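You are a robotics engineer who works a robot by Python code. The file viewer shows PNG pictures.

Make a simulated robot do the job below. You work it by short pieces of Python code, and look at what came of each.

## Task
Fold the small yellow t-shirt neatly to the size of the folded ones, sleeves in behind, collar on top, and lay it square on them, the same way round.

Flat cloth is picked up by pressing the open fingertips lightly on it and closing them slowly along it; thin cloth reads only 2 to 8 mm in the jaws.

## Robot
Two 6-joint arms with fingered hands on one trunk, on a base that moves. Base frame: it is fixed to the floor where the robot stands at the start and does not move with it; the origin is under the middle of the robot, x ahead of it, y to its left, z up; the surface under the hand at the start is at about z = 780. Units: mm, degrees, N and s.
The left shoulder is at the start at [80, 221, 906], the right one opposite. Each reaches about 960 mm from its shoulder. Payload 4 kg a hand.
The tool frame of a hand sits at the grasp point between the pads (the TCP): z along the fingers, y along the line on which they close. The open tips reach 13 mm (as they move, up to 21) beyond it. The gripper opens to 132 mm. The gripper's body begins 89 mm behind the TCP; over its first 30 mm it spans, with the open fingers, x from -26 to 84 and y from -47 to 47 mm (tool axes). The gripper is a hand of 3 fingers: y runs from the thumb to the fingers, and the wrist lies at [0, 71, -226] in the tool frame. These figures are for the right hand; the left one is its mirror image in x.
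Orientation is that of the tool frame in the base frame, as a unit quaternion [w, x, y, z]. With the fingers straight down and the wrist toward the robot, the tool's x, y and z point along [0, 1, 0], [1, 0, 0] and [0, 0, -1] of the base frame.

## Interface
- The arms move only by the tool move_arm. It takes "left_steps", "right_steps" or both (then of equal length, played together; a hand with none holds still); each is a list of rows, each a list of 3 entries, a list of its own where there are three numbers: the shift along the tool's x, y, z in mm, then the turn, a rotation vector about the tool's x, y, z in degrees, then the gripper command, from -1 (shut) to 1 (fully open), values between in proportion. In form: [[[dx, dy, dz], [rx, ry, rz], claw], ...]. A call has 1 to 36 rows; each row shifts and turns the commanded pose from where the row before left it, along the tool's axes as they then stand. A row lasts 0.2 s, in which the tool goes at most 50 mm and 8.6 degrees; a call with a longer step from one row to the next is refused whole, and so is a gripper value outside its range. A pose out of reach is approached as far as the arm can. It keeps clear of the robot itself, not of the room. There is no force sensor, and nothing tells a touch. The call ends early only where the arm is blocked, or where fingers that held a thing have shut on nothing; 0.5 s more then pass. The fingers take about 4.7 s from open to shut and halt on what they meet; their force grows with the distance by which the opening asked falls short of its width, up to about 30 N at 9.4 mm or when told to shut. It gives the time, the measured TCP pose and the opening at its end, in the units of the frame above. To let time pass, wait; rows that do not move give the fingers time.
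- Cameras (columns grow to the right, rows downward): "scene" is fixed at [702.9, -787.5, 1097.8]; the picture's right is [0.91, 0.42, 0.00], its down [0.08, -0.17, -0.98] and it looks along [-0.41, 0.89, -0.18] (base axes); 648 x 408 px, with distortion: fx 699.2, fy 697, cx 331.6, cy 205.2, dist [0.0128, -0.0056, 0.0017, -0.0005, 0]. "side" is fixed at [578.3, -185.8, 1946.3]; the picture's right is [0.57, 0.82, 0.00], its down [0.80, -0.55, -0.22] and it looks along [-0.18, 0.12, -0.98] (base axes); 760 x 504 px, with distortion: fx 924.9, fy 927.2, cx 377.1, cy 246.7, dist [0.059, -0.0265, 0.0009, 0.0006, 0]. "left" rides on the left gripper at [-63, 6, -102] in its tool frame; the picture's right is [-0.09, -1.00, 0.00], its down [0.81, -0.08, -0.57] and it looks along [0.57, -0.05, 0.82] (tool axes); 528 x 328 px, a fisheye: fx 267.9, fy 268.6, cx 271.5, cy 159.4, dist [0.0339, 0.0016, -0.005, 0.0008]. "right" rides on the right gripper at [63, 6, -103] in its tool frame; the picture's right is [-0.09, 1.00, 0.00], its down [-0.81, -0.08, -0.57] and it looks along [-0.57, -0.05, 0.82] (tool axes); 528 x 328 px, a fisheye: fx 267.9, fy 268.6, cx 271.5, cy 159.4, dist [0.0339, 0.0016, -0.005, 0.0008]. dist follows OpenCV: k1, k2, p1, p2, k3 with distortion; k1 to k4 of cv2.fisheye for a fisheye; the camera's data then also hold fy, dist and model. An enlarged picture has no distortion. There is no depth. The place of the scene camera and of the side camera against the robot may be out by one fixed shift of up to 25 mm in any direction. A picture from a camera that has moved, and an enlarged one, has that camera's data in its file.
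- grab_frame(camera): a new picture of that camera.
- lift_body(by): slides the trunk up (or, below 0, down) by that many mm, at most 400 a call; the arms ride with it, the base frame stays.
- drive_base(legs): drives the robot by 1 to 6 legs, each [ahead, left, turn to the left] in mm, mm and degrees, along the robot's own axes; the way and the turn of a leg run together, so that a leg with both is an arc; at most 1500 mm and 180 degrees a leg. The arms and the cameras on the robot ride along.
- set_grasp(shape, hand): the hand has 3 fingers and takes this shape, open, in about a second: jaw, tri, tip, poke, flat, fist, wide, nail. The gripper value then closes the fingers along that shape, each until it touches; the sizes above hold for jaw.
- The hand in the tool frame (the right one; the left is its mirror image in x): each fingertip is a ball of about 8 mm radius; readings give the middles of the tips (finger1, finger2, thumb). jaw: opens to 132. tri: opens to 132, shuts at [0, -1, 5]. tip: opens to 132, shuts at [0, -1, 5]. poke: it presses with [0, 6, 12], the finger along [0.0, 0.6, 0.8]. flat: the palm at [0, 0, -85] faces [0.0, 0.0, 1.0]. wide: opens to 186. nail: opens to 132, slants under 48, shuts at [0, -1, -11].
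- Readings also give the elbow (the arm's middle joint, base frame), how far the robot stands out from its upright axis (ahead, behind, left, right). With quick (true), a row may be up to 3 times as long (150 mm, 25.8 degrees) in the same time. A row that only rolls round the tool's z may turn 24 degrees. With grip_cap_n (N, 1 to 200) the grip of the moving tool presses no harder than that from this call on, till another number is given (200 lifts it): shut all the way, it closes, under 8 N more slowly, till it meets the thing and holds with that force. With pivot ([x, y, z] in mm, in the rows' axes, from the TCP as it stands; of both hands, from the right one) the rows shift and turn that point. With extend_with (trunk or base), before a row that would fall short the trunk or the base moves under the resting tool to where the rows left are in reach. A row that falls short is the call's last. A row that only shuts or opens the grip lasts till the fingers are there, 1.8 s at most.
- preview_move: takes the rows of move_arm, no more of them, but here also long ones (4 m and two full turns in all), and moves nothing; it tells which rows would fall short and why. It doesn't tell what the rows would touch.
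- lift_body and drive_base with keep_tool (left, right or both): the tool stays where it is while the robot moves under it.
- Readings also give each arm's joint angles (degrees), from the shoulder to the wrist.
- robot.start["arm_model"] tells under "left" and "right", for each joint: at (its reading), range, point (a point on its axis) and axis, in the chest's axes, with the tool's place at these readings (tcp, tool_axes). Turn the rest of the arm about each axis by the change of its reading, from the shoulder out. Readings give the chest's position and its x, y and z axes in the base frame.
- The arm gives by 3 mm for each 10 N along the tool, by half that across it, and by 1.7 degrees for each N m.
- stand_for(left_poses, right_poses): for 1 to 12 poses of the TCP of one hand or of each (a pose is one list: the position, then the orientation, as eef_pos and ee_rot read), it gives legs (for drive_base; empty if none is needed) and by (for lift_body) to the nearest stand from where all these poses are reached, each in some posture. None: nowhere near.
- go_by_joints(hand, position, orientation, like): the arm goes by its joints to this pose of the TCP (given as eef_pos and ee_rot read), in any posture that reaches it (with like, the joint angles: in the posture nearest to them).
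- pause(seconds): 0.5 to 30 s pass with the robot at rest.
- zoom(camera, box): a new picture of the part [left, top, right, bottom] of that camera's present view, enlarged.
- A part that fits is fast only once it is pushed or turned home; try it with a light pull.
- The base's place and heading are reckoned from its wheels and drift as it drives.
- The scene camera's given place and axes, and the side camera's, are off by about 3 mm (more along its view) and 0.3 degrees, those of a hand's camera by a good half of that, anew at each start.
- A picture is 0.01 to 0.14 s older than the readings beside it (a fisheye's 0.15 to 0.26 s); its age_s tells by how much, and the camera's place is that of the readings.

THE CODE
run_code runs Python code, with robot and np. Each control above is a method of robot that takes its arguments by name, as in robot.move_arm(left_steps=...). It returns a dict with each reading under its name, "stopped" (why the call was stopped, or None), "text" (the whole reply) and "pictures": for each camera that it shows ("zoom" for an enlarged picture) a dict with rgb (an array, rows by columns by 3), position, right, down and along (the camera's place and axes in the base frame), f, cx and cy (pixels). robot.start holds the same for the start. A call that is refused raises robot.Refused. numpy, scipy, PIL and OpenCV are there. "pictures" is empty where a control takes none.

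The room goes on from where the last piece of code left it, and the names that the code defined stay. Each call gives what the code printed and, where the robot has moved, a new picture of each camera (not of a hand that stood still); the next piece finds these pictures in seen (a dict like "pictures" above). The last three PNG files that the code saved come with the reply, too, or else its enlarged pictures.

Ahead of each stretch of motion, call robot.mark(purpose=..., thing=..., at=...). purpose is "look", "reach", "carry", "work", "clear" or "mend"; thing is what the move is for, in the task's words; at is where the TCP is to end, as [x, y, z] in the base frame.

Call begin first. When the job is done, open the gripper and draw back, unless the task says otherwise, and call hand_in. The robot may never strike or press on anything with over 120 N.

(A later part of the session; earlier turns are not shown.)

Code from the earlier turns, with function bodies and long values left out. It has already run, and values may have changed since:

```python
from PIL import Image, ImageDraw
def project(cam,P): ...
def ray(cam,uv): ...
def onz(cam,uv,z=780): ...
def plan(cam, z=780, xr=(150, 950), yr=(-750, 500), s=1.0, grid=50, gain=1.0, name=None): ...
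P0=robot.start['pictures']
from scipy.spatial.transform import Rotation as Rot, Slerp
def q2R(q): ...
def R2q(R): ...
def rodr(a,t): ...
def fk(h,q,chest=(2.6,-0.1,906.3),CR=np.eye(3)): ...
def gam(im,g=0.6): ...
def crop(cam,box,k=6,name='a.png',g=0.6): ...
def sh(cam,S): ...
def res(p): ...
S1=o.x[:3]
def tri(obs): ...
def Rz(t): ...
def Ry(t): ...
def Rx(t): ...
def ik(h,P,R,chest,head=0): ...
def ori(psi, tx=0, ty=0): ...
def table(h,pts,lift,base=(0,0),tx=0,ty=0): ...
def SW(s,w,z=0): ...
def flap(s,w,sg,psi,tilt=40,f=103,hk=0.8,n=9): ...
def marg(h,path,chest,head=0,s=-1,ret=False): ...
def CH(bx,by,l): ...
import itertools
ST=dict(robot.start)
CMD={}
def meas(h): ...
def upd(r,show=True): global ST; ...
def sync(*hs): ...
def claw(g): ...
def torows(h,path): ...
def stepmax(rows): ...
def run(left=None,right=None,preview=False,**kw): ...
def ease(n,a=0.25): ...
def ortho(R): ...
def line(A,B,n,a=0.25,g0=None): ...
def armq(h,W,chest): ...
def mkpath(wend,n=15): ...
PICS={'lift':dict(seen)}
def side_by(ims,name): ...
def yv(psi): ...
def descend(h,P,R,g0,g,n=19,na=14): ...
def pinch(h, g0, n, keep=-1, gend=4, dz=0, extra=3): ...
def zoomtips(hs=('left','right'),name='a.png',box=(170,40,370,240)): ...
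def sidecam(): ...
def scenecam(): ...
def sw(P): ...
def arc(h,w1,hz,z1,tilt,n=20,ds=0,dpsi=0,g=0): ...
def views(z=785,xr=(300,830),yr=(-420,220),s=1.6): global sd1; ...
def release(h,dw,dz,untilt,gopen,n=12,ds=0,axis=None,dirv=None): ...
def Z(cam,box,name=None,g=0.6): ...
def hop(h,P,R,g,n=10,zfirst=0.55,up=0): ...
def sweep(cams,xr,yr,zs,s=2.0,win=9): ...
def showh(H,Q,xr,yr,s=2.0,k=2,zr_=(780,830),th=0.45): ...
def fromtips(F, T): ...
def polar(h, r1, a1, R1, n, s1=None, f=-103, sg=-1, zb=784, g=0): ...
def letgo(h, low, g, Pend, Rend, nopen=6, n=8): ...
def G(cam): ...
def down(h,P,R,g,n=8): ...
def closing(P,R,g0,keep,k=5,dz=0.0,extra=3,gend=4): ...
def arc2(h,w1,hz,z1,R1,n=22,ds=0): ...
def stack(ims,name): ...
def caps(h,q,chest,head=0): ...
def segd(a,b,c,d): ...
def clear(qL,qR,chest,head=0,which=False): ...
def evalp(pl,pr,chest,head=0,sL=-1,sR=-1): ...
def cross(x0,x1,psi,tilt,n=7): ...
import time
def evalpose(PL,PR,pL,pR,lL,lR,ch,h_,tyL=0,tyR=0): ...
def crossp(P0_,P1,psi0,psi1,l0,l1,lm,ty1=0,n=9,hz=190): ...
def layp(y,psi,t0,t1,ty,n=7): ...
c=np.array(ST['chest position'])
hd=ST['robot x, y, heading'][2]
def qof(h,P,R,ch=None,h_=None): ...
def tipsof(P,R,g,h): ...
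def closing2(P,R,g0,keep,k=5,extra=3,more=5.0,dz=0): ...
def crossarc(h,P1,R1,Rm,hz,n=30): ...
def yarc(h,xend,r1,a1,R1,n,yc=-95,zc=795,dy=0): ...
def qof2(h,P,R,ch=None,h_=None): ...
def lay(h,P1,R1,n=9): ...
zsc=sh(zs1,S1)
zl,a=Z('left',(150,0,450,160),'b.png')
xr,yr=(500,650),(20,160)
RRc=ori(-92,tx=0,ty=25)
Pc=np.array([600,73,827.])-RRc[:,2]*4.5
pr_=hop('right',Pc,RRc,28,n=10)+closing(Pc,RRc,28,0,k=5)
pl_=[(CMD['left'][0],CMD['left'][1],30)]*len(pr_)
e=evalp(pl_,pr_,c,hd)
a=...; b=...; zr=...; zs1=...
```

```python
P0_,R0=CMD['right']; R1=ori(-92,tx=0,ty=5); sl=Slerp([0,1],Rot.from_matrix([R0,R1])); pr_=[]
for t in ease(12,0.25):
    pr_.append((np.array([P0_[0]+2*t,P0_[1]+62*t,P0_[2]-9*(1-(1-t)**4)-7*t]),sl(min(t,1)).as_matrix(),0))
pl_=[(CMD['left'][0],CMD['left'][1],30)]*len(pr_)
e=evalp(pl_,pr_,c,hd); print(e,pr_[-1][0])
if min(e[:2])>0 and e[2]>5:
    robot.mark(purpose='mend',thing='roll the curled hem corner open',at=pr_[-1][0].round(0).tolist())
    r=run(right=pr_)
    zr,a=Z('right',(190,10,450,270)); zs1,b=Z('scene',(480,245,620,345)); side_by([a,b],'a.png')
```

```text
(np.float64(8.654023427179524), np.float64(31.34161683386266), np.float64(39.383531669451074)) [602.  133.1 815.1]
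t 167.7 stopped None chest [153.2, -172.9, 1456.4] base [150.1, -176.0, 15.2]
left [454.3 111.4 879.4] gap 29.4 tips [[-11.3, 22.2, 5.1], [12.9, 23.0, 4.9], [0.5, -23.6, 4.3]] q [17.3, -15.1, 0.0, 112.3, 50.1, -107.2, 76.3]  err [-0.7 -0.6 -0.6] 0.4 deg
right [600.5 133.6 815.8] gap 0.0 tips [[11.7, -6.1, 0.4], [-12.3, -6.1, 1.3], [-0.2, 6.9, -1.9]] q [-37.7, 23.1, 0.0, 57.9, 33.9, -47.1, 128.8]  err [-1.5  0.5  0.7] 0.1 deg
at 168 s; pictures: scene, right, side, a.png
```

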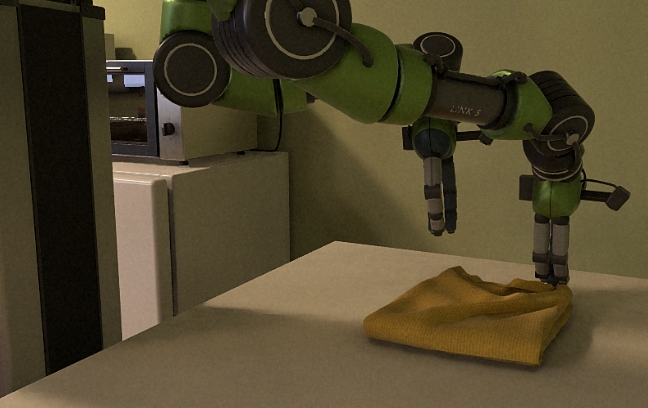

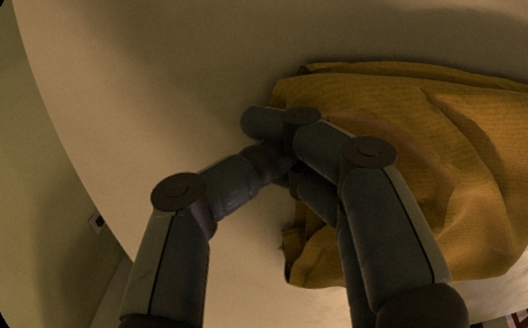

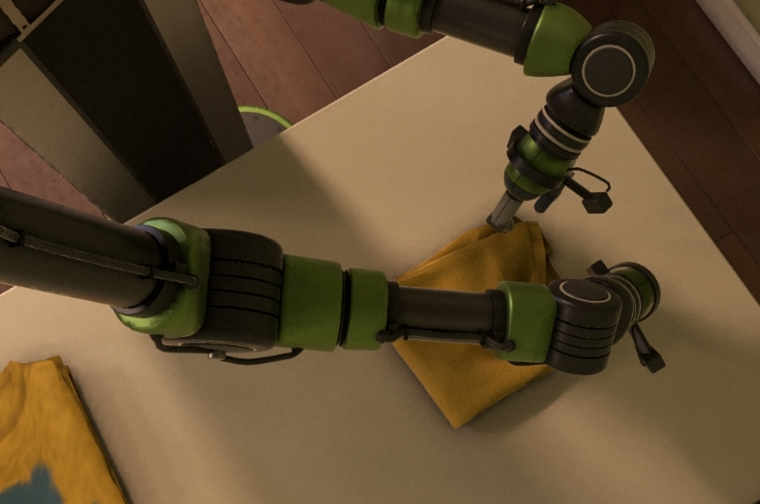

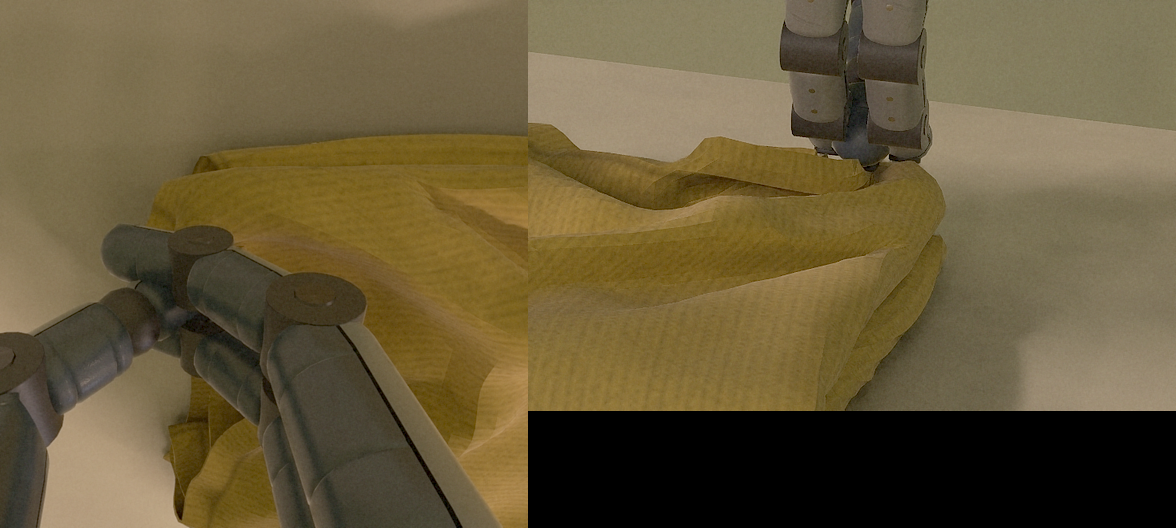

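```python
def fliplift(x0,x1,psi0,psi1,l0,l1,ty1,n=7,yend=115):
    out=[]
    for t in np.linspace(0,1,n):
        a=np.pi/2*t
        out.append((np.array([x0+(x1-x0)*t,-78+(yend+78)*(1-np.cos(a)),797+235*np.sin(a)]),ori(psi0+(psi1-psi0)*t,tx=l0+(l1-l0)*t,ty=ty1*t)))
    return out
ch=c+[0,0,130]
best=[]
for l1,p1,tyL,tyR,lr in itertools.product((10,20,30),(98,110),(0,10),(0,-10),(0,10)):
    e=evalp(fliplift(446,455,98,p1,7,l1,tyL),fliplift(594,603,-92,-95,-3,lr,tyR),ch,hd)
    if e[2] is not None: best.append((round(min(e[0],e[1],e[2]/1.5)),l1,p1,tyL,tyR,lr,np.round(e).tolist()))
best.sort(key=lambda x:-x[0]); print(best[:4])
def layp2(y,psi,t0,t1,ty,n=7):
    return [(np.array([200+278*np.sin(np.pi/2*t),y-20*t,832+215*np.cos(np.pi/2*t)]),ori(psi,tx=t0+(t1-t0)*t,ty=ty)) for t in np.linspace(0,1,n)]
out=[]
for bx,by,h_ in itertools.product((-160,-100,-40,20,80,140),(-220,-300,-380,-460,-540,-620),(0,-15,15,-30)):
    ch=CH(bx,by,680)
    for (tl0,tl1,pL,tr0,tr1,pR) in ((35,5,10,20,-15,175),(35,5,25,20,-15,190),(35,5,25,20,-15,160),(40,15,15,25,0,175)):
        e=evalp(layp2(-468,pL,tl0,tl1,-10),layp2(-616,pR,tr0,tr1,10),ch,h_)
        if e[2] is not None: out.append((round(min(e[0],e[1],e[2]/1.5)),bx,by,h_,(tl0,tl1,pL,tr0,tr1,pR),np.round(e).tolist()))
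out.sort(key=lambda x:-x[0])
for o in out[:24]: print(o)
```

```text
[(14, 10, 110, 0, 0, 0, [18.0, 24.0, 21.0]), (14, 20, 98, 0, 0, 0, [17.0, 24.0, 21.0]), (14, 20, 98, 0, -10, 0, [17.0, 24.0, 21.0]), (14, 20, 98, 10, 0, 0, [22.0, 24.0, 21.0])]
(16, 20, -300, -30, (40, 15, 15, 25, 0, 175), [27.0, 16.0, 31.0])
(13, 20, -380, -15, (35, 5, 25, 20, -15, 190), [20.0, 13.0, 44.0])
(13, 20, -460, -15, (35, 5, 25, 20, -15, 160), [13.0, 14.0, 35.0])
(12, -40, -540, 0, (40, 15, 15, 25, 0, 175), [12.0, 18.0, 32.0])
(10, -40, -540, -15, (40, 15, 15, 25, 0, 175), [10.0, 21.0, 32.0])
(9, -40, -620, 0, (40, 15, 15, 25, 0, 175), [9.0, 17.0, 32.0])
(9, 80, -380, -30, (35, 5, 25, 20, -15, 190), [9.0, 14.0, 47.0])
(6, -40, -620, -15, (40, 15, 15, 25, 0, 175), [6.0, 10.0, 31.0])
(6, 20, -540, -15, (35, 5, 10, 20, -15, 175), [6.0, 9.0, 31.0])
(4, 20, -620, 0, (35, 5, 25, 20, -15, 190), [4.0, 4.0, 47.0])
(4, 20, -620, 0, (35, 5, 25, 20, -15, 160), [4.0, 6.0, 35.0])
(2, 20, -540, -15, (35, 5, 25, 20, -15, 160), [2.0, 10.0, 35.0])
(1, 20, -460, -15, (40, 15, 15, 25, 0, 175), [14.0, 1.0, 33.0])
(1, 20, -620, 0, (35, 5, 10, 20, -15, 175), [1.0, 4.0, 30.0])
(0, -40, -460, -15, (35, 5, 25, 20, -15, 160), [13.0, 0.0, 35.0])
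(0, 20, -540, 0, (35, 5, 25, 20, -15, 160), [10.0, 0.0, 35.0])
(0, 20, -620, 0, (40, 15, 15, 25, 0, 175), [5.0, 0.0, 32.0])
(-4, 80, -300, -30, (35, 5, 10, 20, -15, 175), [21.0, 11.0, -6.0])
(-7, 80, -300, -30, (35, 5, 25, 20, -15, 190), [19.0, 18.0, -11.0])
(-7, 80, -380, -30, (40, 15, 15, 25, 0, 175), [7.0, 2.0, -10.0])
(-11, 80, -220, -30, (35, 5, 10, 20, -15, 175), [16.0, 7.0, -16.0])
(-13, 20, -380, -15, (40, 15, 15, 25, 0, 175), [20.0, 1.0, -20.0])
(-14, 80, -220, -30, (35, 5, 25, 20, -15, 160), [21.0, 1.0, -21.0])
(-27, 80, -220, -30, (40, 15, 15, 25, 0, 175), [23.0, 21.0, -40.0])
at 168 s; pictures: none, as the robot has not moved
```

```python
robot.mark(purpose='reach',thing='cross fold of the small yellow t-shirt (trunk up for the carry)',at=[601,134,944])
r=robot.lift_body(by=128); upd(r,False); sync(); upd(r)
c=np.array(ST['chest position']); hd=ST['robot x, y, heading'][2]
cl,cr=G('left'),G('right'); kw=dict(z=797,xr=(380,680),yr=(-160,200),s=1.8,grid=20,gain=1.6); side_by([plan(cl,**kw),plan(cr,**kw)],'c.png')
zs1,_=Z('scene',(350,230,600,390),'b.png')
sd1=sidecam(); plan(sd1,z=797,xr=(380,680),yr=(-160,200),s=2.5,grid=20,gain=1.6,name='a.png');
```

```text
t 170.0 stopped None chest [153.6, -172.8, 1583.8] base [150.1, -176.0, 15.2]
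left [ 455.3  111.8 1007. ] gap 29.4 tips [[-11.3, 22.2, 5.1], [12.9, 23.0, 4.9], [0.5, -23.6, 4.3]] q [17.3, -14.9, 0.0, 112.2, 50.1, -107.2, 76.3]  err [0. 0. 0.] 0.0 deg
right [600.8 133.7 943.1] gap 0.0 tips [[11.9, -4.9, 0.8], [-11.3, -6.0, 0.8], [0.0, 2.5, -1.4]] q [-37.7, 23.1, 0.0, 57.8, 34.0, -47.1, 128.8]  err [0. 0. 0.] 0.0 deg
at 170 s; pictures: scene, right, left, side, c.png, b.png, a.png
```

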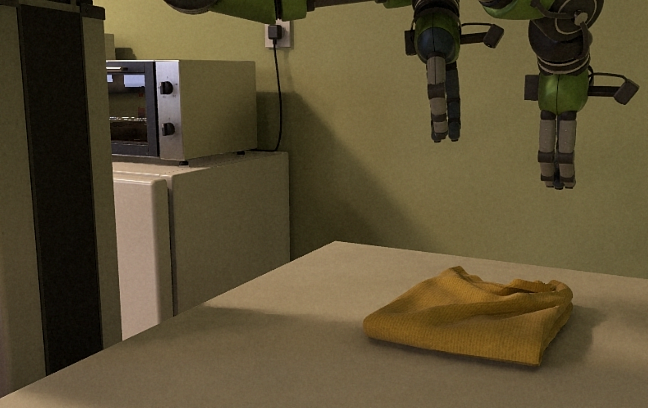

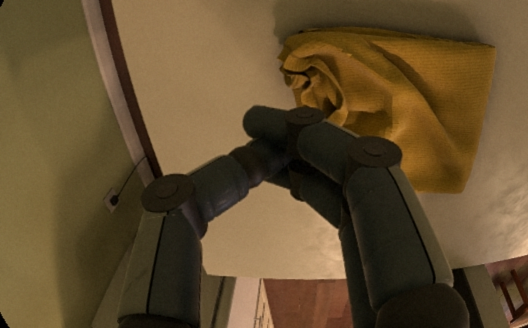

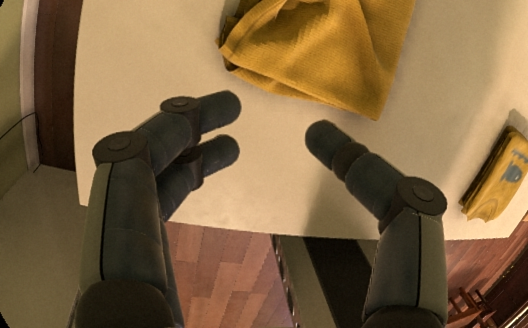

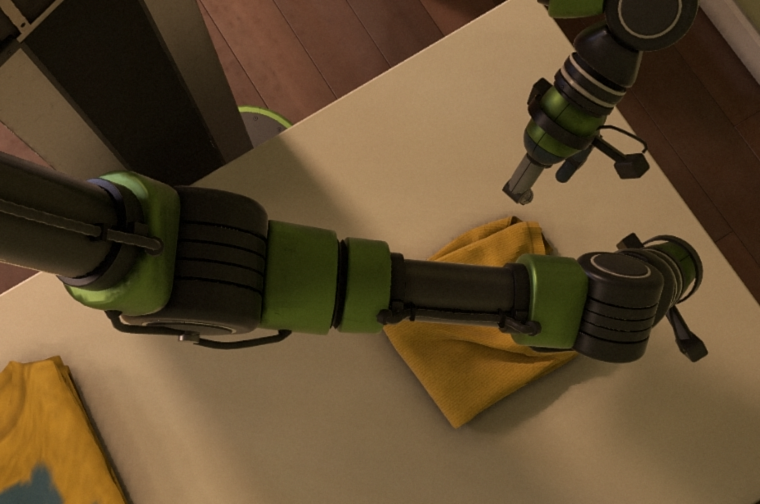

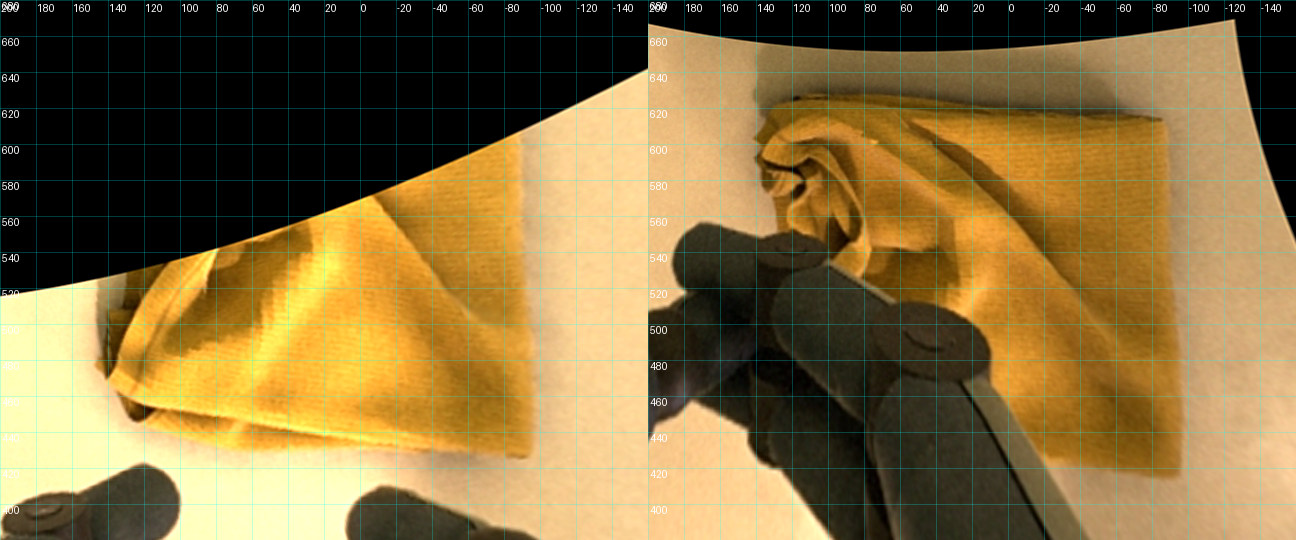

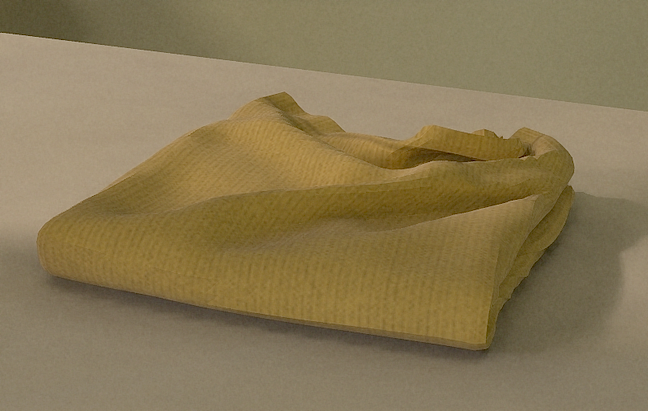

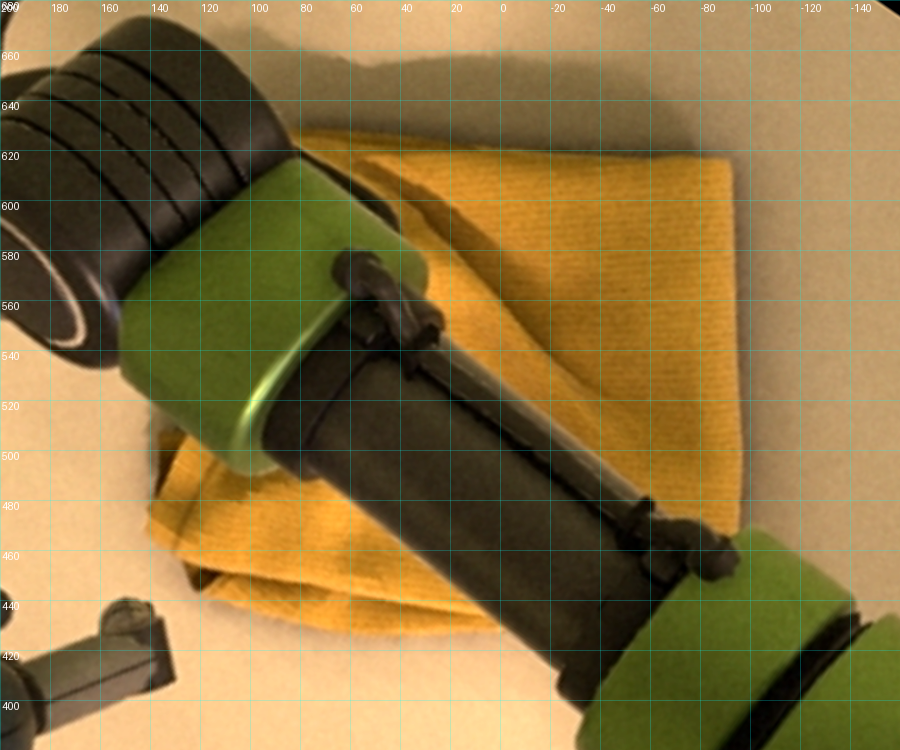

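```python
def fromtips2(F,T,lean=0):
    P,R,g=fromtips(F,T); M=(np.array(F,float)+T)/2
    Q=Rot.from_rotvec(np.radians([0,-lean,0])).as_matrix(); return M+Q@(P-M),Q@R,g
PLf,RLf,gLf=fromtips2([444,-63,801],[449,-105,789.5],lean=6); PRf,RRf,gRf=fromtips2([594,-103,790],[595,-61,801],lean=-2)
print(PLf,gLf,PRf,gRf,np.round(tipsof(PLf,RLf,gLf,'l')),np.round(tipsof(PRf,RRf,gRf,'r')))
def swoop(h,P,R,g,n=17,hov=70):
    Pa,Ra=CMD[h]; sl=Slerp([0,1],Rot.from_matrix([Ra,R])); M=P+np.array([0,0,hov+40]); M2=P+np.array([0,0,hov]); out=[]
    for t in ease(n,0.3):
        out.append(((1-t)**3*Pa+3*t*(1-t)**2*M+3*t*t*(1-t)*M2+t**3*P,sl(min(1,1-(1-t)**1.7)).as_matrix(),g))
    return out
pl_=swoop('left',PLf,RLf,gLf); pr_=swoop('right',PRf,RRf,gRf)
e=evalp(pl_,pr_,c,hd); print(e,stepmax(torows('left',pl_)),stepmax(torows('right',pr_)))
print(robot.preview_move(left_steps=torows('left',pl_),right_steps=torows('right',pr_))['text'])
print(np.round([p[0] for p in pr_]).tolist())
```

```text
[446.1 -84.8 799.7] 27.432065887886232 [594.6 -83.5 799.8] 27.02810150121693 [[ 432.  -64.  799.]
 [ 455.  -62.  802.]
 [ 450. -105.  790.]] [[ 606. -103.  790.]
 [ 582. -103.  790.]
 [ 595.  -61.  801.]]
(np.float64(9.121127848549904), np.float64(26.323810445070336), np.float64(10.663099429225475)) (np.float64(35.2), np.float64(3.0)) (np.float64(34.4), np.float64(1.0))
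every row is in reach
left fingertips at the last pose, as now bent (base frame): [[455.0, -60.0, 802.0], [431.0, -63.0, 800.0], [450.0, -106.0, 789.0]]
right fingertips at the last pose, as now bent (base frame): [[606.0, -79.0, 800.0], [582.0, -78.0, 801.0], [594.0, -87.0, 800.0]]
[[601.0, 128.0, 942.0], [600.0, 113.0, 940.0], [600.0, 89.0, 936.0], [599.0, 59.0, 930.0], [598.0, 25.0, 921.0], [597.0, -6.0, 912.0], [596.0, -30.0, 902.0], [596.0, -49.0, 891.0], [595.0, -63.0, 879.0], [595.0, -72.0, 867.0], [595.0, -78.0, 854.0], [595.0, -82.0, 839.0], [595.0, -83.0, 826.0], [595.0, -83.0, 815.0], [595.0, -84.0, 807.0], [595.0, -84.0, 801.0], [595.0, -84.0, 800.0]]
at 170 s; pictures: scene, side
```

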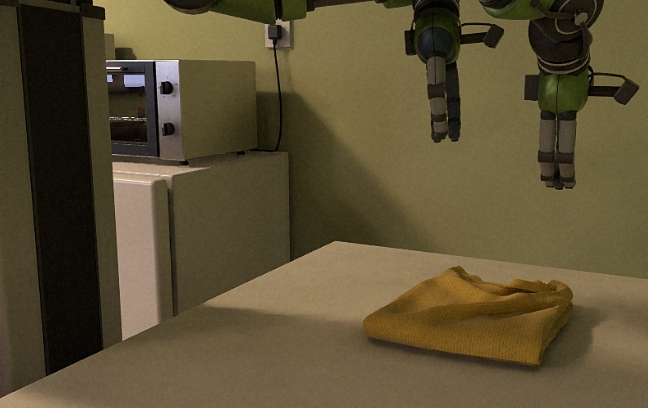

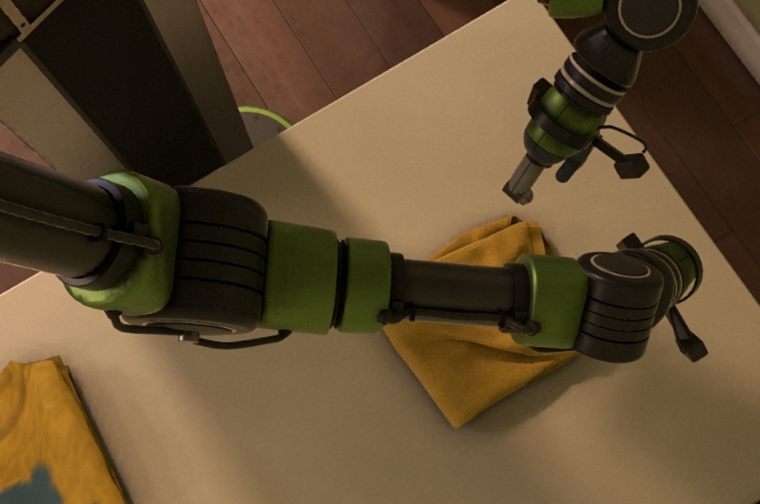

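```python
robot.mark(purpose='reach',thing='both corners of the cross fold of the small yellow t-shirt',at=PLf.round(0).tolist())
r=run(left=pl_,right=pr_)
zoomtips(box=(170,30,390,250)); Z('scene',(340,270,580,400),'b.png');
```

```text
t 174.7 stopped None chest [152.9, -174.6, 1583.9] base [150.1, -176.0, 15.2]
left [446.3 -86.4 800.6] gap 27.5 tips [[-12.0, 21.9, 5.1], [11.6, 20.7, 5.3], [-0.7, -22.1, 3.8]] q [-44.7, -7.5, 0.0, 74.0, 21.3, -49.1, 114.0]  err [ 0.2 -1.6  0.9] 0.4 deg
right [594.  -84.2 800.1] gap 27.5 tips [[11.7, 22.2, 6.1], [-11.7, 22.0, 6.5], [-0.2, -22.3, 3.8]] q [-12.5, 6.3, 0.0, 52.1, 66.0, -50.9, 78.7]  err [-0.6 -0.7  0.3] 0.3 deg
at 175 s; pictures: scene, right, left, side, a.png, b.png
```

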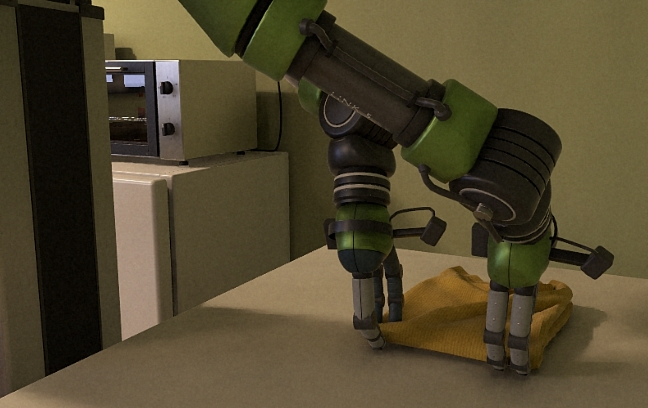

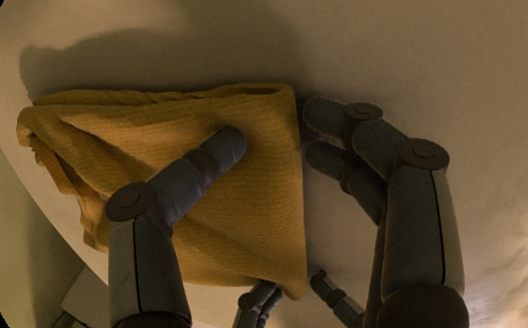

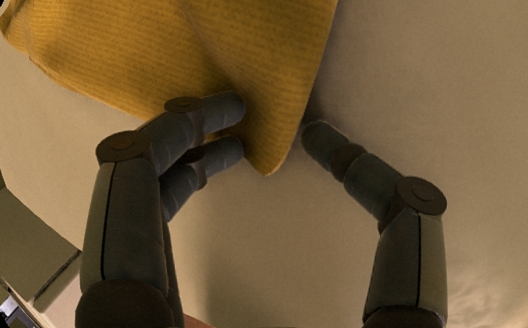

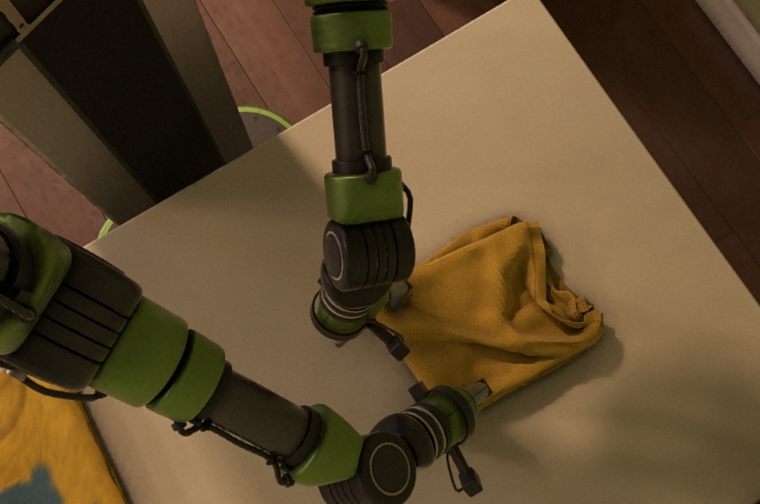

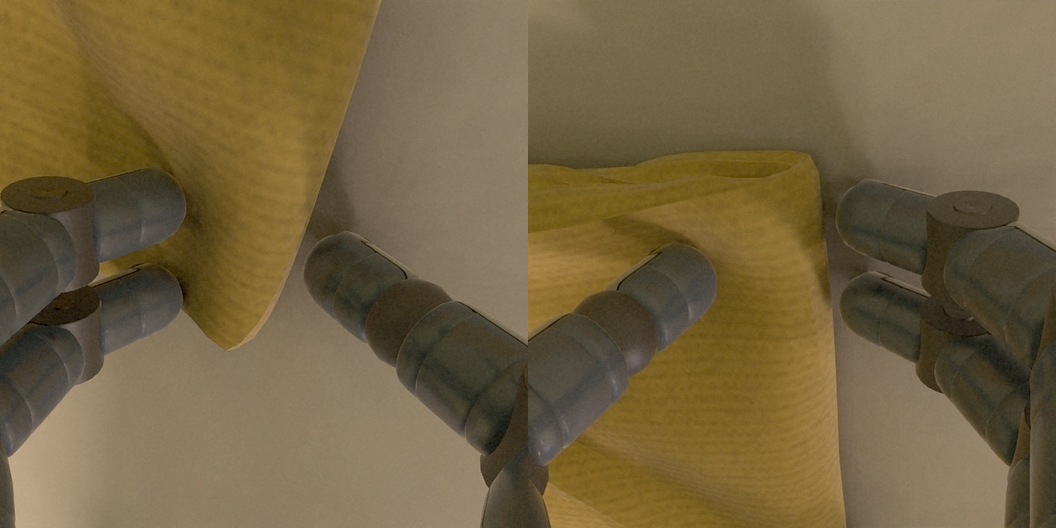

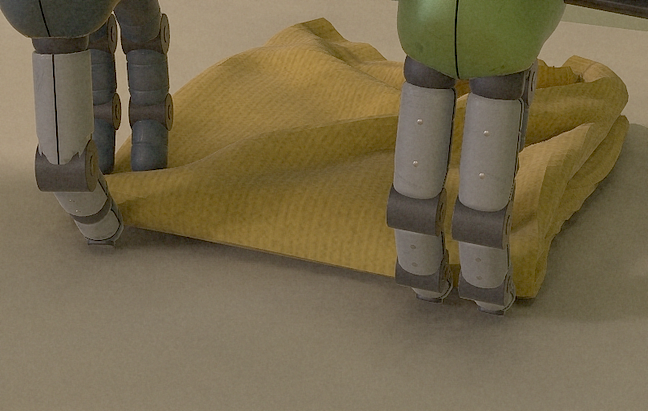

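```python
pl_=closing2(PLf,RLf,gLf,+1,more=0,dz=-2.5); pr_=closing2(PRf,RRf,gRf,-1,more=0,dz=-2.0)
robot.mark(purpose='reach',thing='pinch both corners of the cross fold',at=pl_[-1][0].round(0).tolist())
r=run(left=pl_,right=pr_)
zoomtips(box=(170,30,390,250)); Z('scene',(340,270,580,400),'b.png');
```

```text
t 176.4 stopped None chest [153.0, -174.8, 1583.9] base [150.1, -176.1, 15.2]
left [444.1 -74.6 798.2] gap 16.5 tips [[-12.6, 11.4, 3.4], [12.3, 10.5, 1.9], [0.0, -8.6, -1.1]] q [-42.9, -8.4, 0.0, 74.4, 21.8, -49.2, 111.9]  err [-0.3 -1.4  1. ] 0.5 deg
right [594.1 -72.4 798.7] gap 15.1 tips [[12.2, 8.5, 2.1], [-12.4, 8.1, 2.6], [0.2, -8.2, -0.5]] q [-14.2, 7.6, 0.0, 50.1, 66.8, -49.3, 78.6]  err [-0.9 -0.4  0.9] 0.3 deg
at 176 s; pictures: scene, right, left, side, a.png, b.png
```

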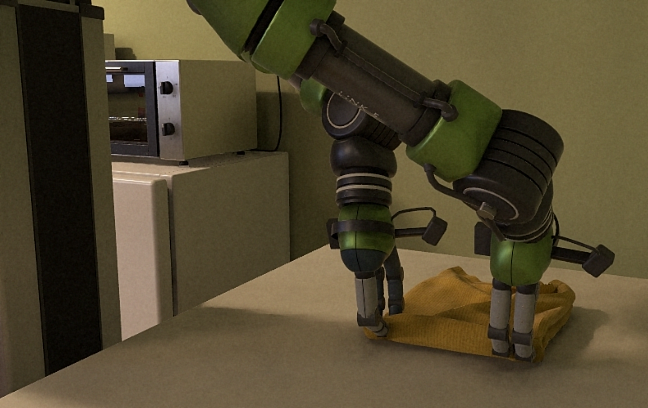

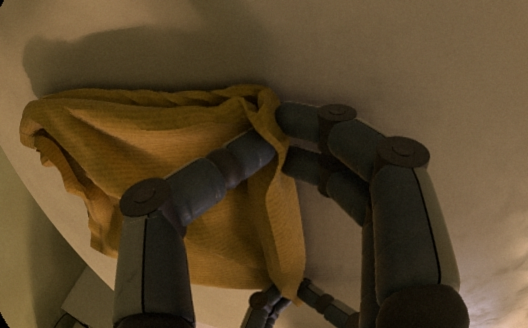

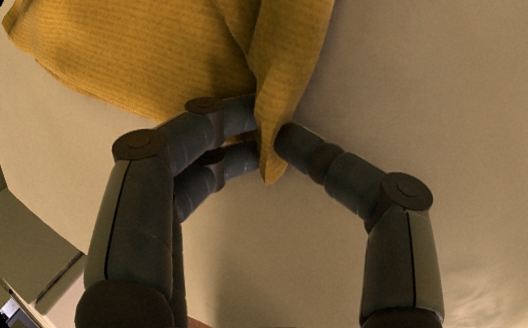

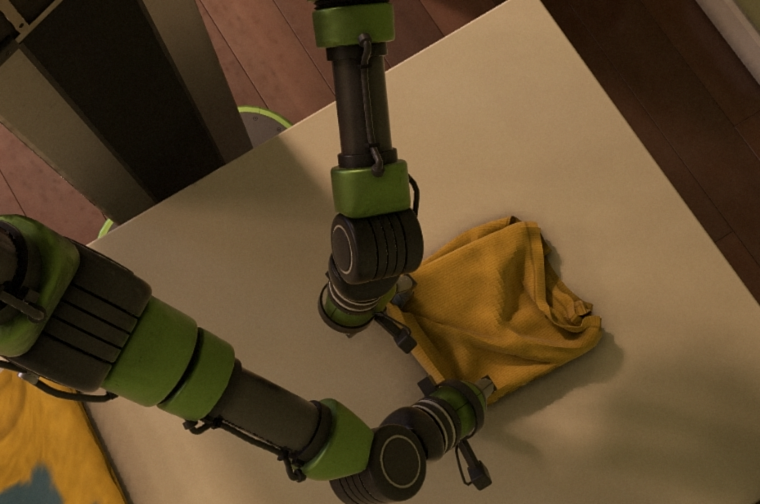

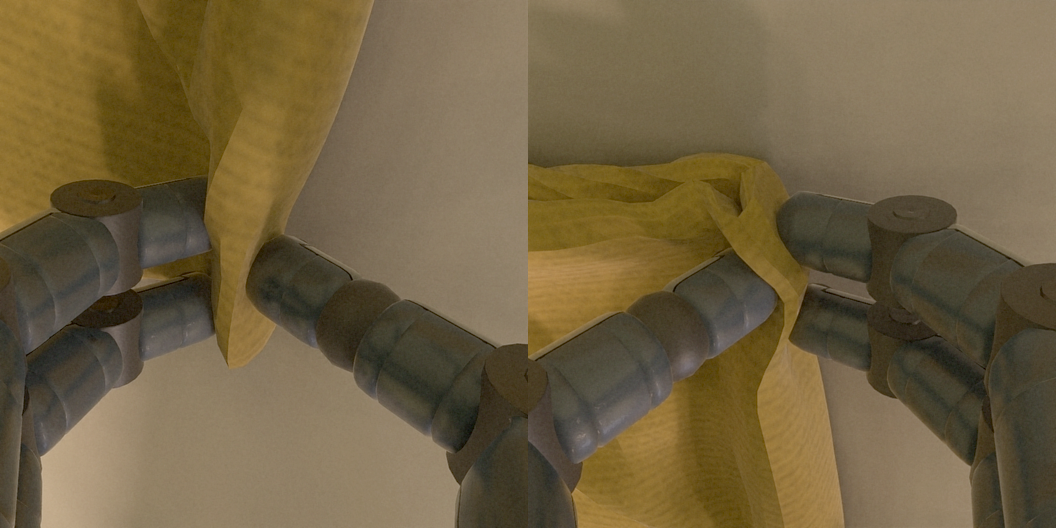

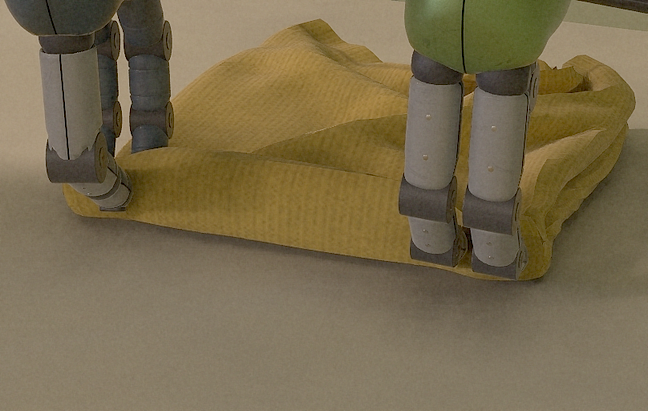

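```python
kw=dict(z=806,xr=(210,530),yr=(-700,-400),s=2.1,grid=20,gain=1.5)
side_by([plan(PICS['pile']['L'],**kw),plan(PICS['pile']['R'],**kw)],'a.png')
side_by([plan(sidecam(),**kw),plan(P0['right'],**kw)],'b.png')
side_by([Image.fromarray(gam(PICS['pile']['Lz']['rgb'])),Image.fromarray(gam(PICS['pile']['Rz']['rgb']))],'c.png')
```

```text
at 176 s; pictures: a.png, b.png, c.png
```

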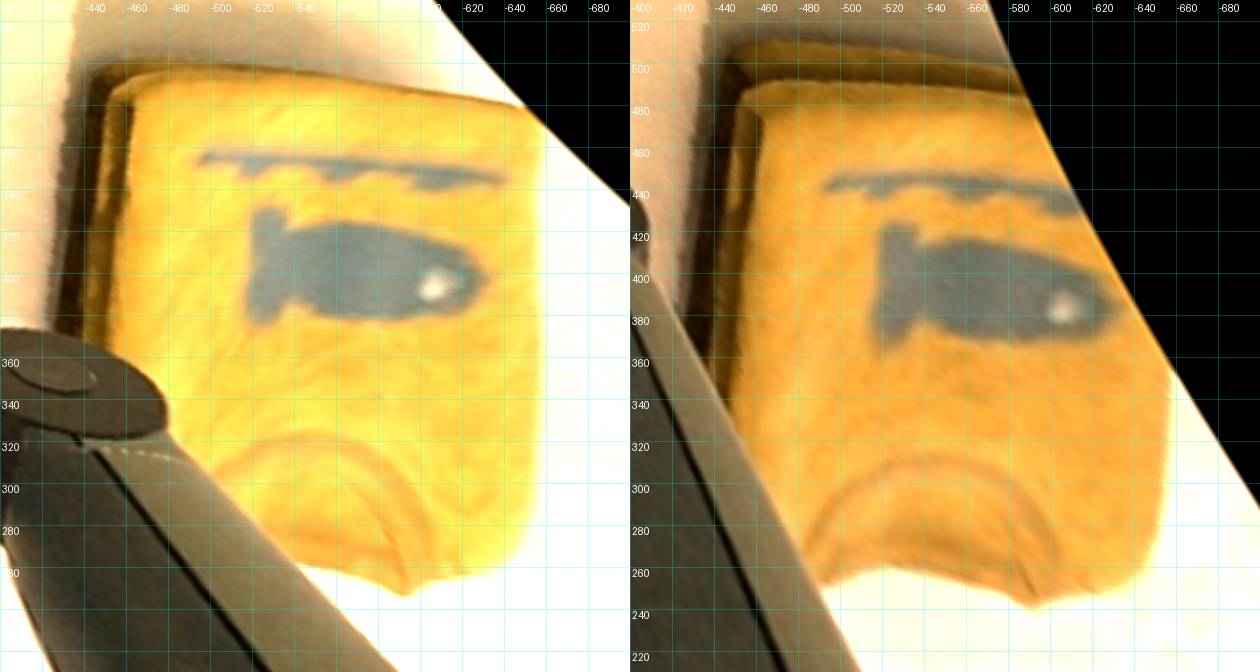

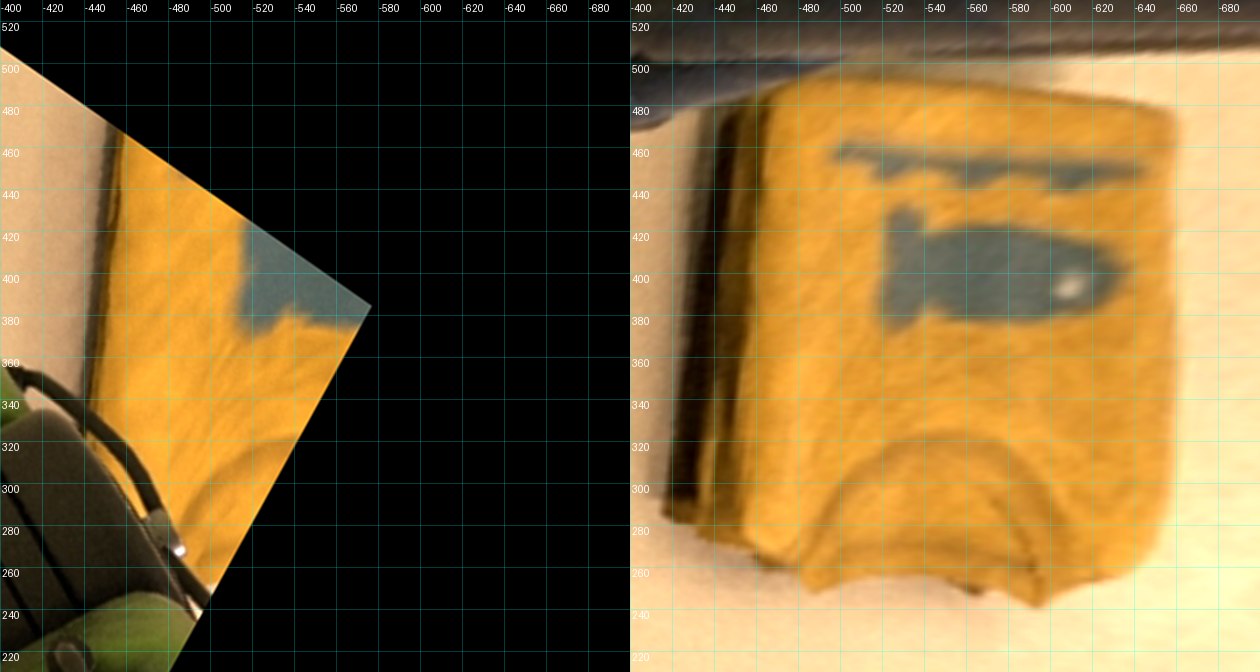

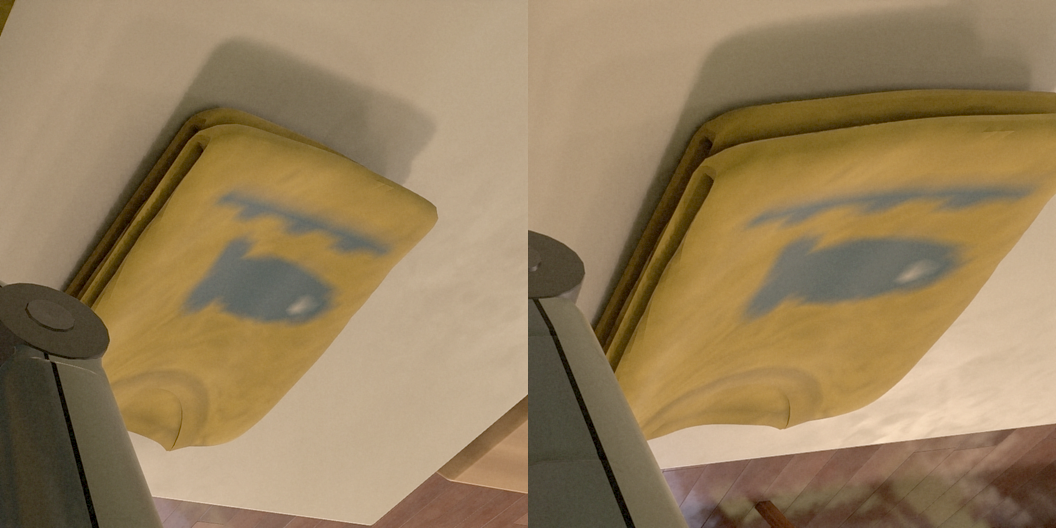

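```python
E1=np.array([np.cos(np.radians(-4)),np.sin(np.radians(-4)),0]); E2=np.array([-E1[1],E1[0],0]); PC=np.array([366.,-549.,0])
HS=76.0
def liftpath(h,P1,R1,n=18):
    P0_,R0=CMD[h]; P1=np.array(P1,float); sl=Slerp([0,1],Rot.from_matrix([R0,R1])); out=[]
    for t in ease(n,0.25):
        k=0.25*t+0.75*t*t*(3-2*t)
        out.append((P0_+(P1-P0_)*np.array([k,k,1-(1-t)**1.25]),sl(min(t,1)).as_matrix(),0))
    return out
pl_=liftpath('left',[449,45,1050],ori(100,tx=12,ty=3)); pr_=liftpath('right',[601,47,1050],ori(-92,tx=0,ty=0))
print(evalp(pl_,pr_,c,hd),stepmax(torows('left',pl_)))
def ride(P,R,b0,b1):
    Q=Rz(np.radians(b1[2]-b0[2])); return Q@(P-np.array([b0[0],b0[1],0]))+np.array([b1[0],b1[1],0]),Q@R
def pairpath(L0,R0,cen1,ang1,RL1,RR1,n,zb=0):
    cen0=(L0[0]+R0[0])/2; d=R0[0]-L0[0]; a0=np.degrees(np.arctan2(d[1],d[0])); h0=np.linalg.norm(d)/2
    sl=Slerp([0,1],Rot.from_matrix([L0[1],RL1])); sr=Slerp([0,1],Rot.from_matrix([R0[1],RR1])); A=[];B=[]
    for t in ease(n,0.3):
        t=min(t,1); a=np.radians(a0+(ang1-a0)*t); u=np.array([np.cos(a),np.sin(a),0])*(h0+(HS-h0)*t); cen=cen0+(cen1-cen0)*np.array([t,t,t**(1+zb)])
        A.append((cen-u,sl(t).as_matrix(),0)); B.append((cen+u,sr(t).as_matrix(),0))
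    return A,B
def laypts(pL,pR,tl0,tl1,tr0,tr1,ty,n=8):
    A=[];B=[]
    for t in np.linspace(0,1,n):
        a=np.pi/2*t; cen=PC+E1*(-150+247*np.sin(a))+[0,0,832+180*np.cos(a)]
        A.append((cen+E2*HS,ori(pL,tx=tl0+(tl1-tl0)*t,ty=-ty),0)); B.append((cen-E2*HS,ori(pR,tx=tr0+(tr1-tr0)*t,ty=ty),0))
    return A,B
b0=ST['robot x, y, heading']; out=[]; t0=time.time()
for bx,by,h_ in itertools.product((-20,20,60),(-260,-320,-380,-440),(-10,-20,-30,-40)):
    ch=CH(bx,by,678); L0=ride(*pl_[-1][:2],b0,(bx,by,h_)); R0=ride(*pr_[-1][:2],b0,(bx,by,h_))
    for cfg in ((12,178,35,5,20,-15,8),(20,184,35,0,20,-20,8),(12,178,35,12,20,-5,5)):
        A,B=laypts(*cfg); e=evalp(A,B,ch,h_)
        if e[2] is None: continue
        A2,B2=pairpath(L0,R0,(A[0][0]+B[0][0])/2,-94,A[0][1],B[0][1],7,zb=2); e2=evalp(A2+A[:1],B2+B[:1],ch,h_)
        if e2[2] is None: continue
        out.append((round(min(e[0],e[1],e[2]/1.5,e2[0],e2[1],e2[2]/1.5)),bx,by,h_,cfg,np.round(e).tolist(),np.round(e2).tolist()))
out.sort(key=lambda x:-x[0])
for o in out[:14]: print(o)
print(time.time()-t0)
```

```text
(np.float64(19.101976723187747), np.float64(25.14739640625811), np.float64(12.440599259299937)) (np.float64(23.7), np.float64(1.2))
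(17, 60, -260, -30, (12, 178, 35, 5, 20, -15, 8), [27.0, 19.0, 28.0], [17.0, 23.0, 25.0])
(15, 60, -320, -30, (20, 184, 35, 0, 20, -20, 8), [26.0, 17.0, 36.0], [15.0, 21.0, 25.0])
(12, 20, -260, -30, (12, 178, 35, 12, 20, -5, 5), [24.0, 19.0, 18.0], [18.0, 24.0, 19.0])
(12, 20, -320, -20, (12, 178, 35, 12, 20, -5, 5), [23.0, 12.0, 18.0], [17.0, 19.0, 19.0])
(12, 60, -260, -30, (12, 178, 35, 12, 20, -5, 5), [27.0, 25.0, 18.0], [17.0, 22.0, 19.0])
(12, 60, -260, -40, (12, 178, 35, 12, 20, -5, 5), [28.0, 18.0, 18.0], [17.0, 25.0, 19.0])
(12, 60, -320, -30, (12, 178, 35, 12, 20, -5, 5), [26.0, 13.0, 18.0], [16.0, 20.0, 19.0])
(12, 60, -320, -40, (12, 178, 35, 12, 20, -5, 5), [27.0, 13.0, 18.0], [15.0, 23.0, 19.0])
(11, 20, -320, -20, (20, 184, 35, 0, 20, -20, 8), [11.0, 16.0, 36.0], [16.0, 20.0, 25.0])
(11, 20, -320, -30, (12, 178, 35, 12, 20, -5, 5), [24.0, 11.0, 18.0], [16.0, 22.0, 19.0])
(11, 60, -320, -30, (12, 178, 35, 5, 20, -15, 8), [24.0, 11.0, 28.0], [15.0, 20.0, 25.0])
(10, -20, -320, -20, (12, 178, 35, 12, 20, -5, 5), [14.0, 10.0, 18.0], [17.0, 21.0, 19.0])
(10, 20, -320, -20, (12, 178, 35, 5, 20, -15, 8), [18.0, 10.0, 28.0], [16.0, 19.0, 25.0])
(9, -20, -320, -30, (12, 178, 35, 12, 20, -5, 5), [22.0, 9.0, 18.0], [17.0, 24.0, 19.0])
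2.004225254058838
at 176 s; pictures: none, as the robot has not moved
```

```python
print(robot.preview_move(left_steps=torows('left',pl_),right_steps=torows('right',pr_))['text'])
robot.mark(purpose='carry',thing='folded small yellow t-shirt',at=[449,45,1050])
r=run(left=pl_,right=pr_)
zs1,_=Z('scene',(330,90,630,380),'a.png'); zoomtips(name='b.png',box=(110,0,430,320))
```

```text
every row is in reach
left fingertips at the last pose, as now bent (base frame): [[459.0, 57.0, 1050.0], [436.0, 53.0, 1045.0], [450.0, 35.0, 1051.0]]
right fingertips at the last pose, as now bent (base frame): [[612.0, 38.0, 1048.0], [588.0, 39.0, 1048.0], [600.0, 55.0, 1051.0]]
t 180.8 stopped None chest [153.1, -173.4, 1583.9] base [150.1, -176.0, 15.2]
left [ 448.8   43.9 1049.6] gap 15.4 tips [[-12.4, 9.5, 3.3], [11.9, 9.9, 2.5], [-0.2, -10.2, -0.1]] q [-4.8, -24.1, 0.0, 128.2, 38.7, -91.8, 91.3]  err [-0.2 -1.1 -0.4] 0.9 deg
right [ 600.1   47.6 1050.3] gap 14.3 tips [[11.9, 7.9, 2.5], [-12.6, 7.5, 3.3], [0.2, -8.2, -0.5]] q [-32.8, 13.0, 0.0, 91.6, 25.6, -73.3, 139.3]  err [-0.9  0.6  0.3] 0.3 deg
at 181 s; pictures: scene, right, left, side, a.png, b.png
```

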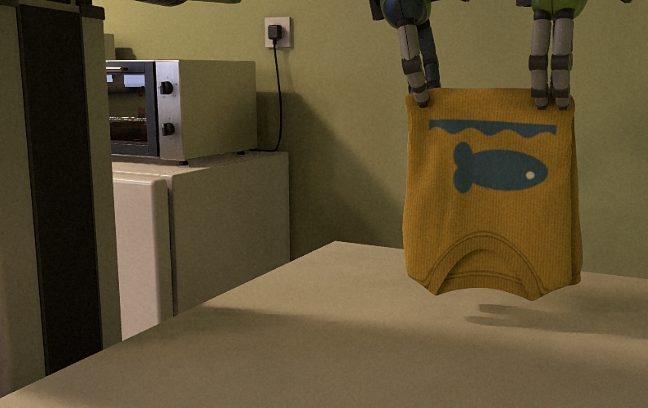

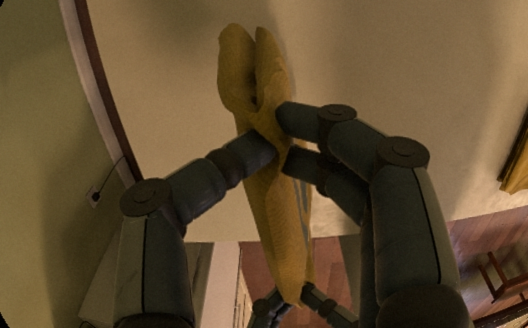

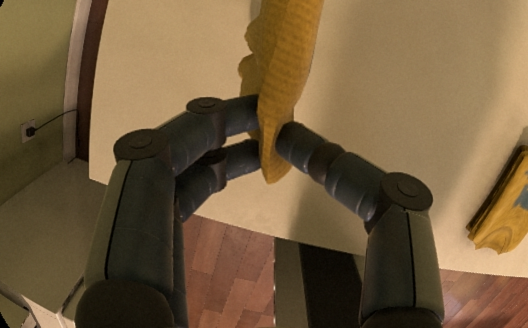

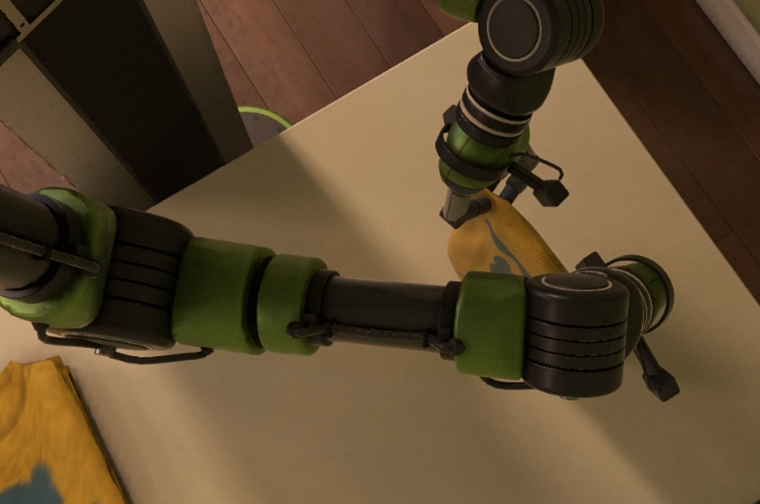

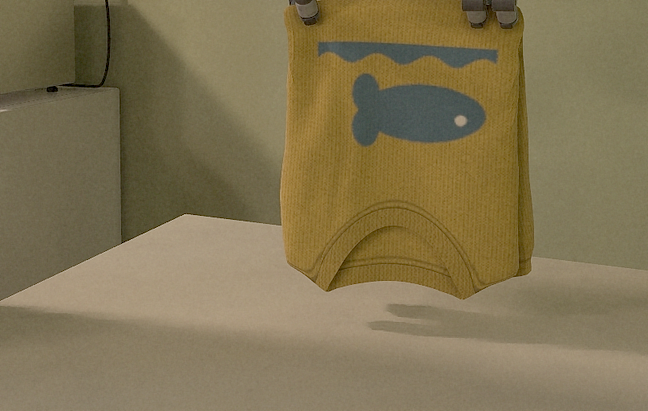

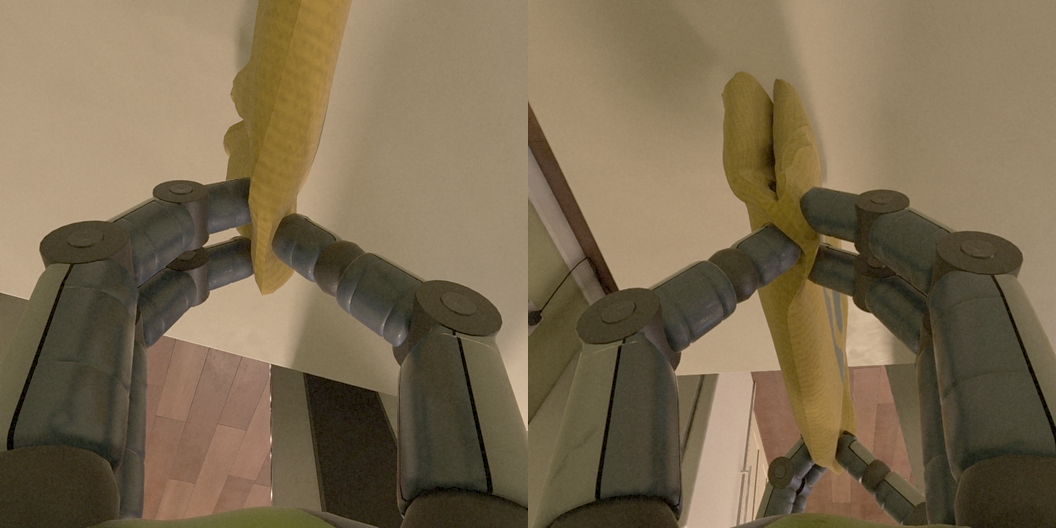

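```python
sc=scenecam()
def ony(cam,uv,y):
    d=ray(cam,uv); t=(y-cam['position'][1])/d[:,1]; return cam['position']+d*t[:,None]
print(ony(sc,[(436,295),(534,300),(407,276),(571,284),(581,280),(407,95),(573,97),(490,88),(403,230),(577,200)],36).round(0))
b0=ST['robot x, y, heading']; tgt=np.array([60,-280,-30.]); dth=tgt[2]-b0[2]
d=Rz(np.radians(-(b0[2]+dth/2)))@np.array([tgt[0]-b0[0],tgt[1]-b0[1],0]); k=np.radians(dth/2)/np.sin(np.radians(dth/2)); leg=[round(d[0]*k),round(d[1]*k),round(dth,1)]; print(leg)
print(ride(*CMD['left'],b0,tgt)[0],ride(*CMD['right'],b0,tgt)[0])
```

```text
[[ 474.   36.  806.]
 [ 594.   36.  816.]
 [ 435.   36.  826.]
 [ 634.   36.  841.]
 [ 645.   36.  847.]
 [ 430.   36. 1055.]
 [ 623.   36. 1056.]
 [ 531.   36. 1065.]
 [ 428.   36.  885.]
 [ 635.   36.  940.]]
[-78, -118, np.float64(-45.2)]
[ 427.4 -336.4 1050. ] [ 536.  -442.8 1050. ]
at 183 s; pictures: none, as the robot has not moved
```

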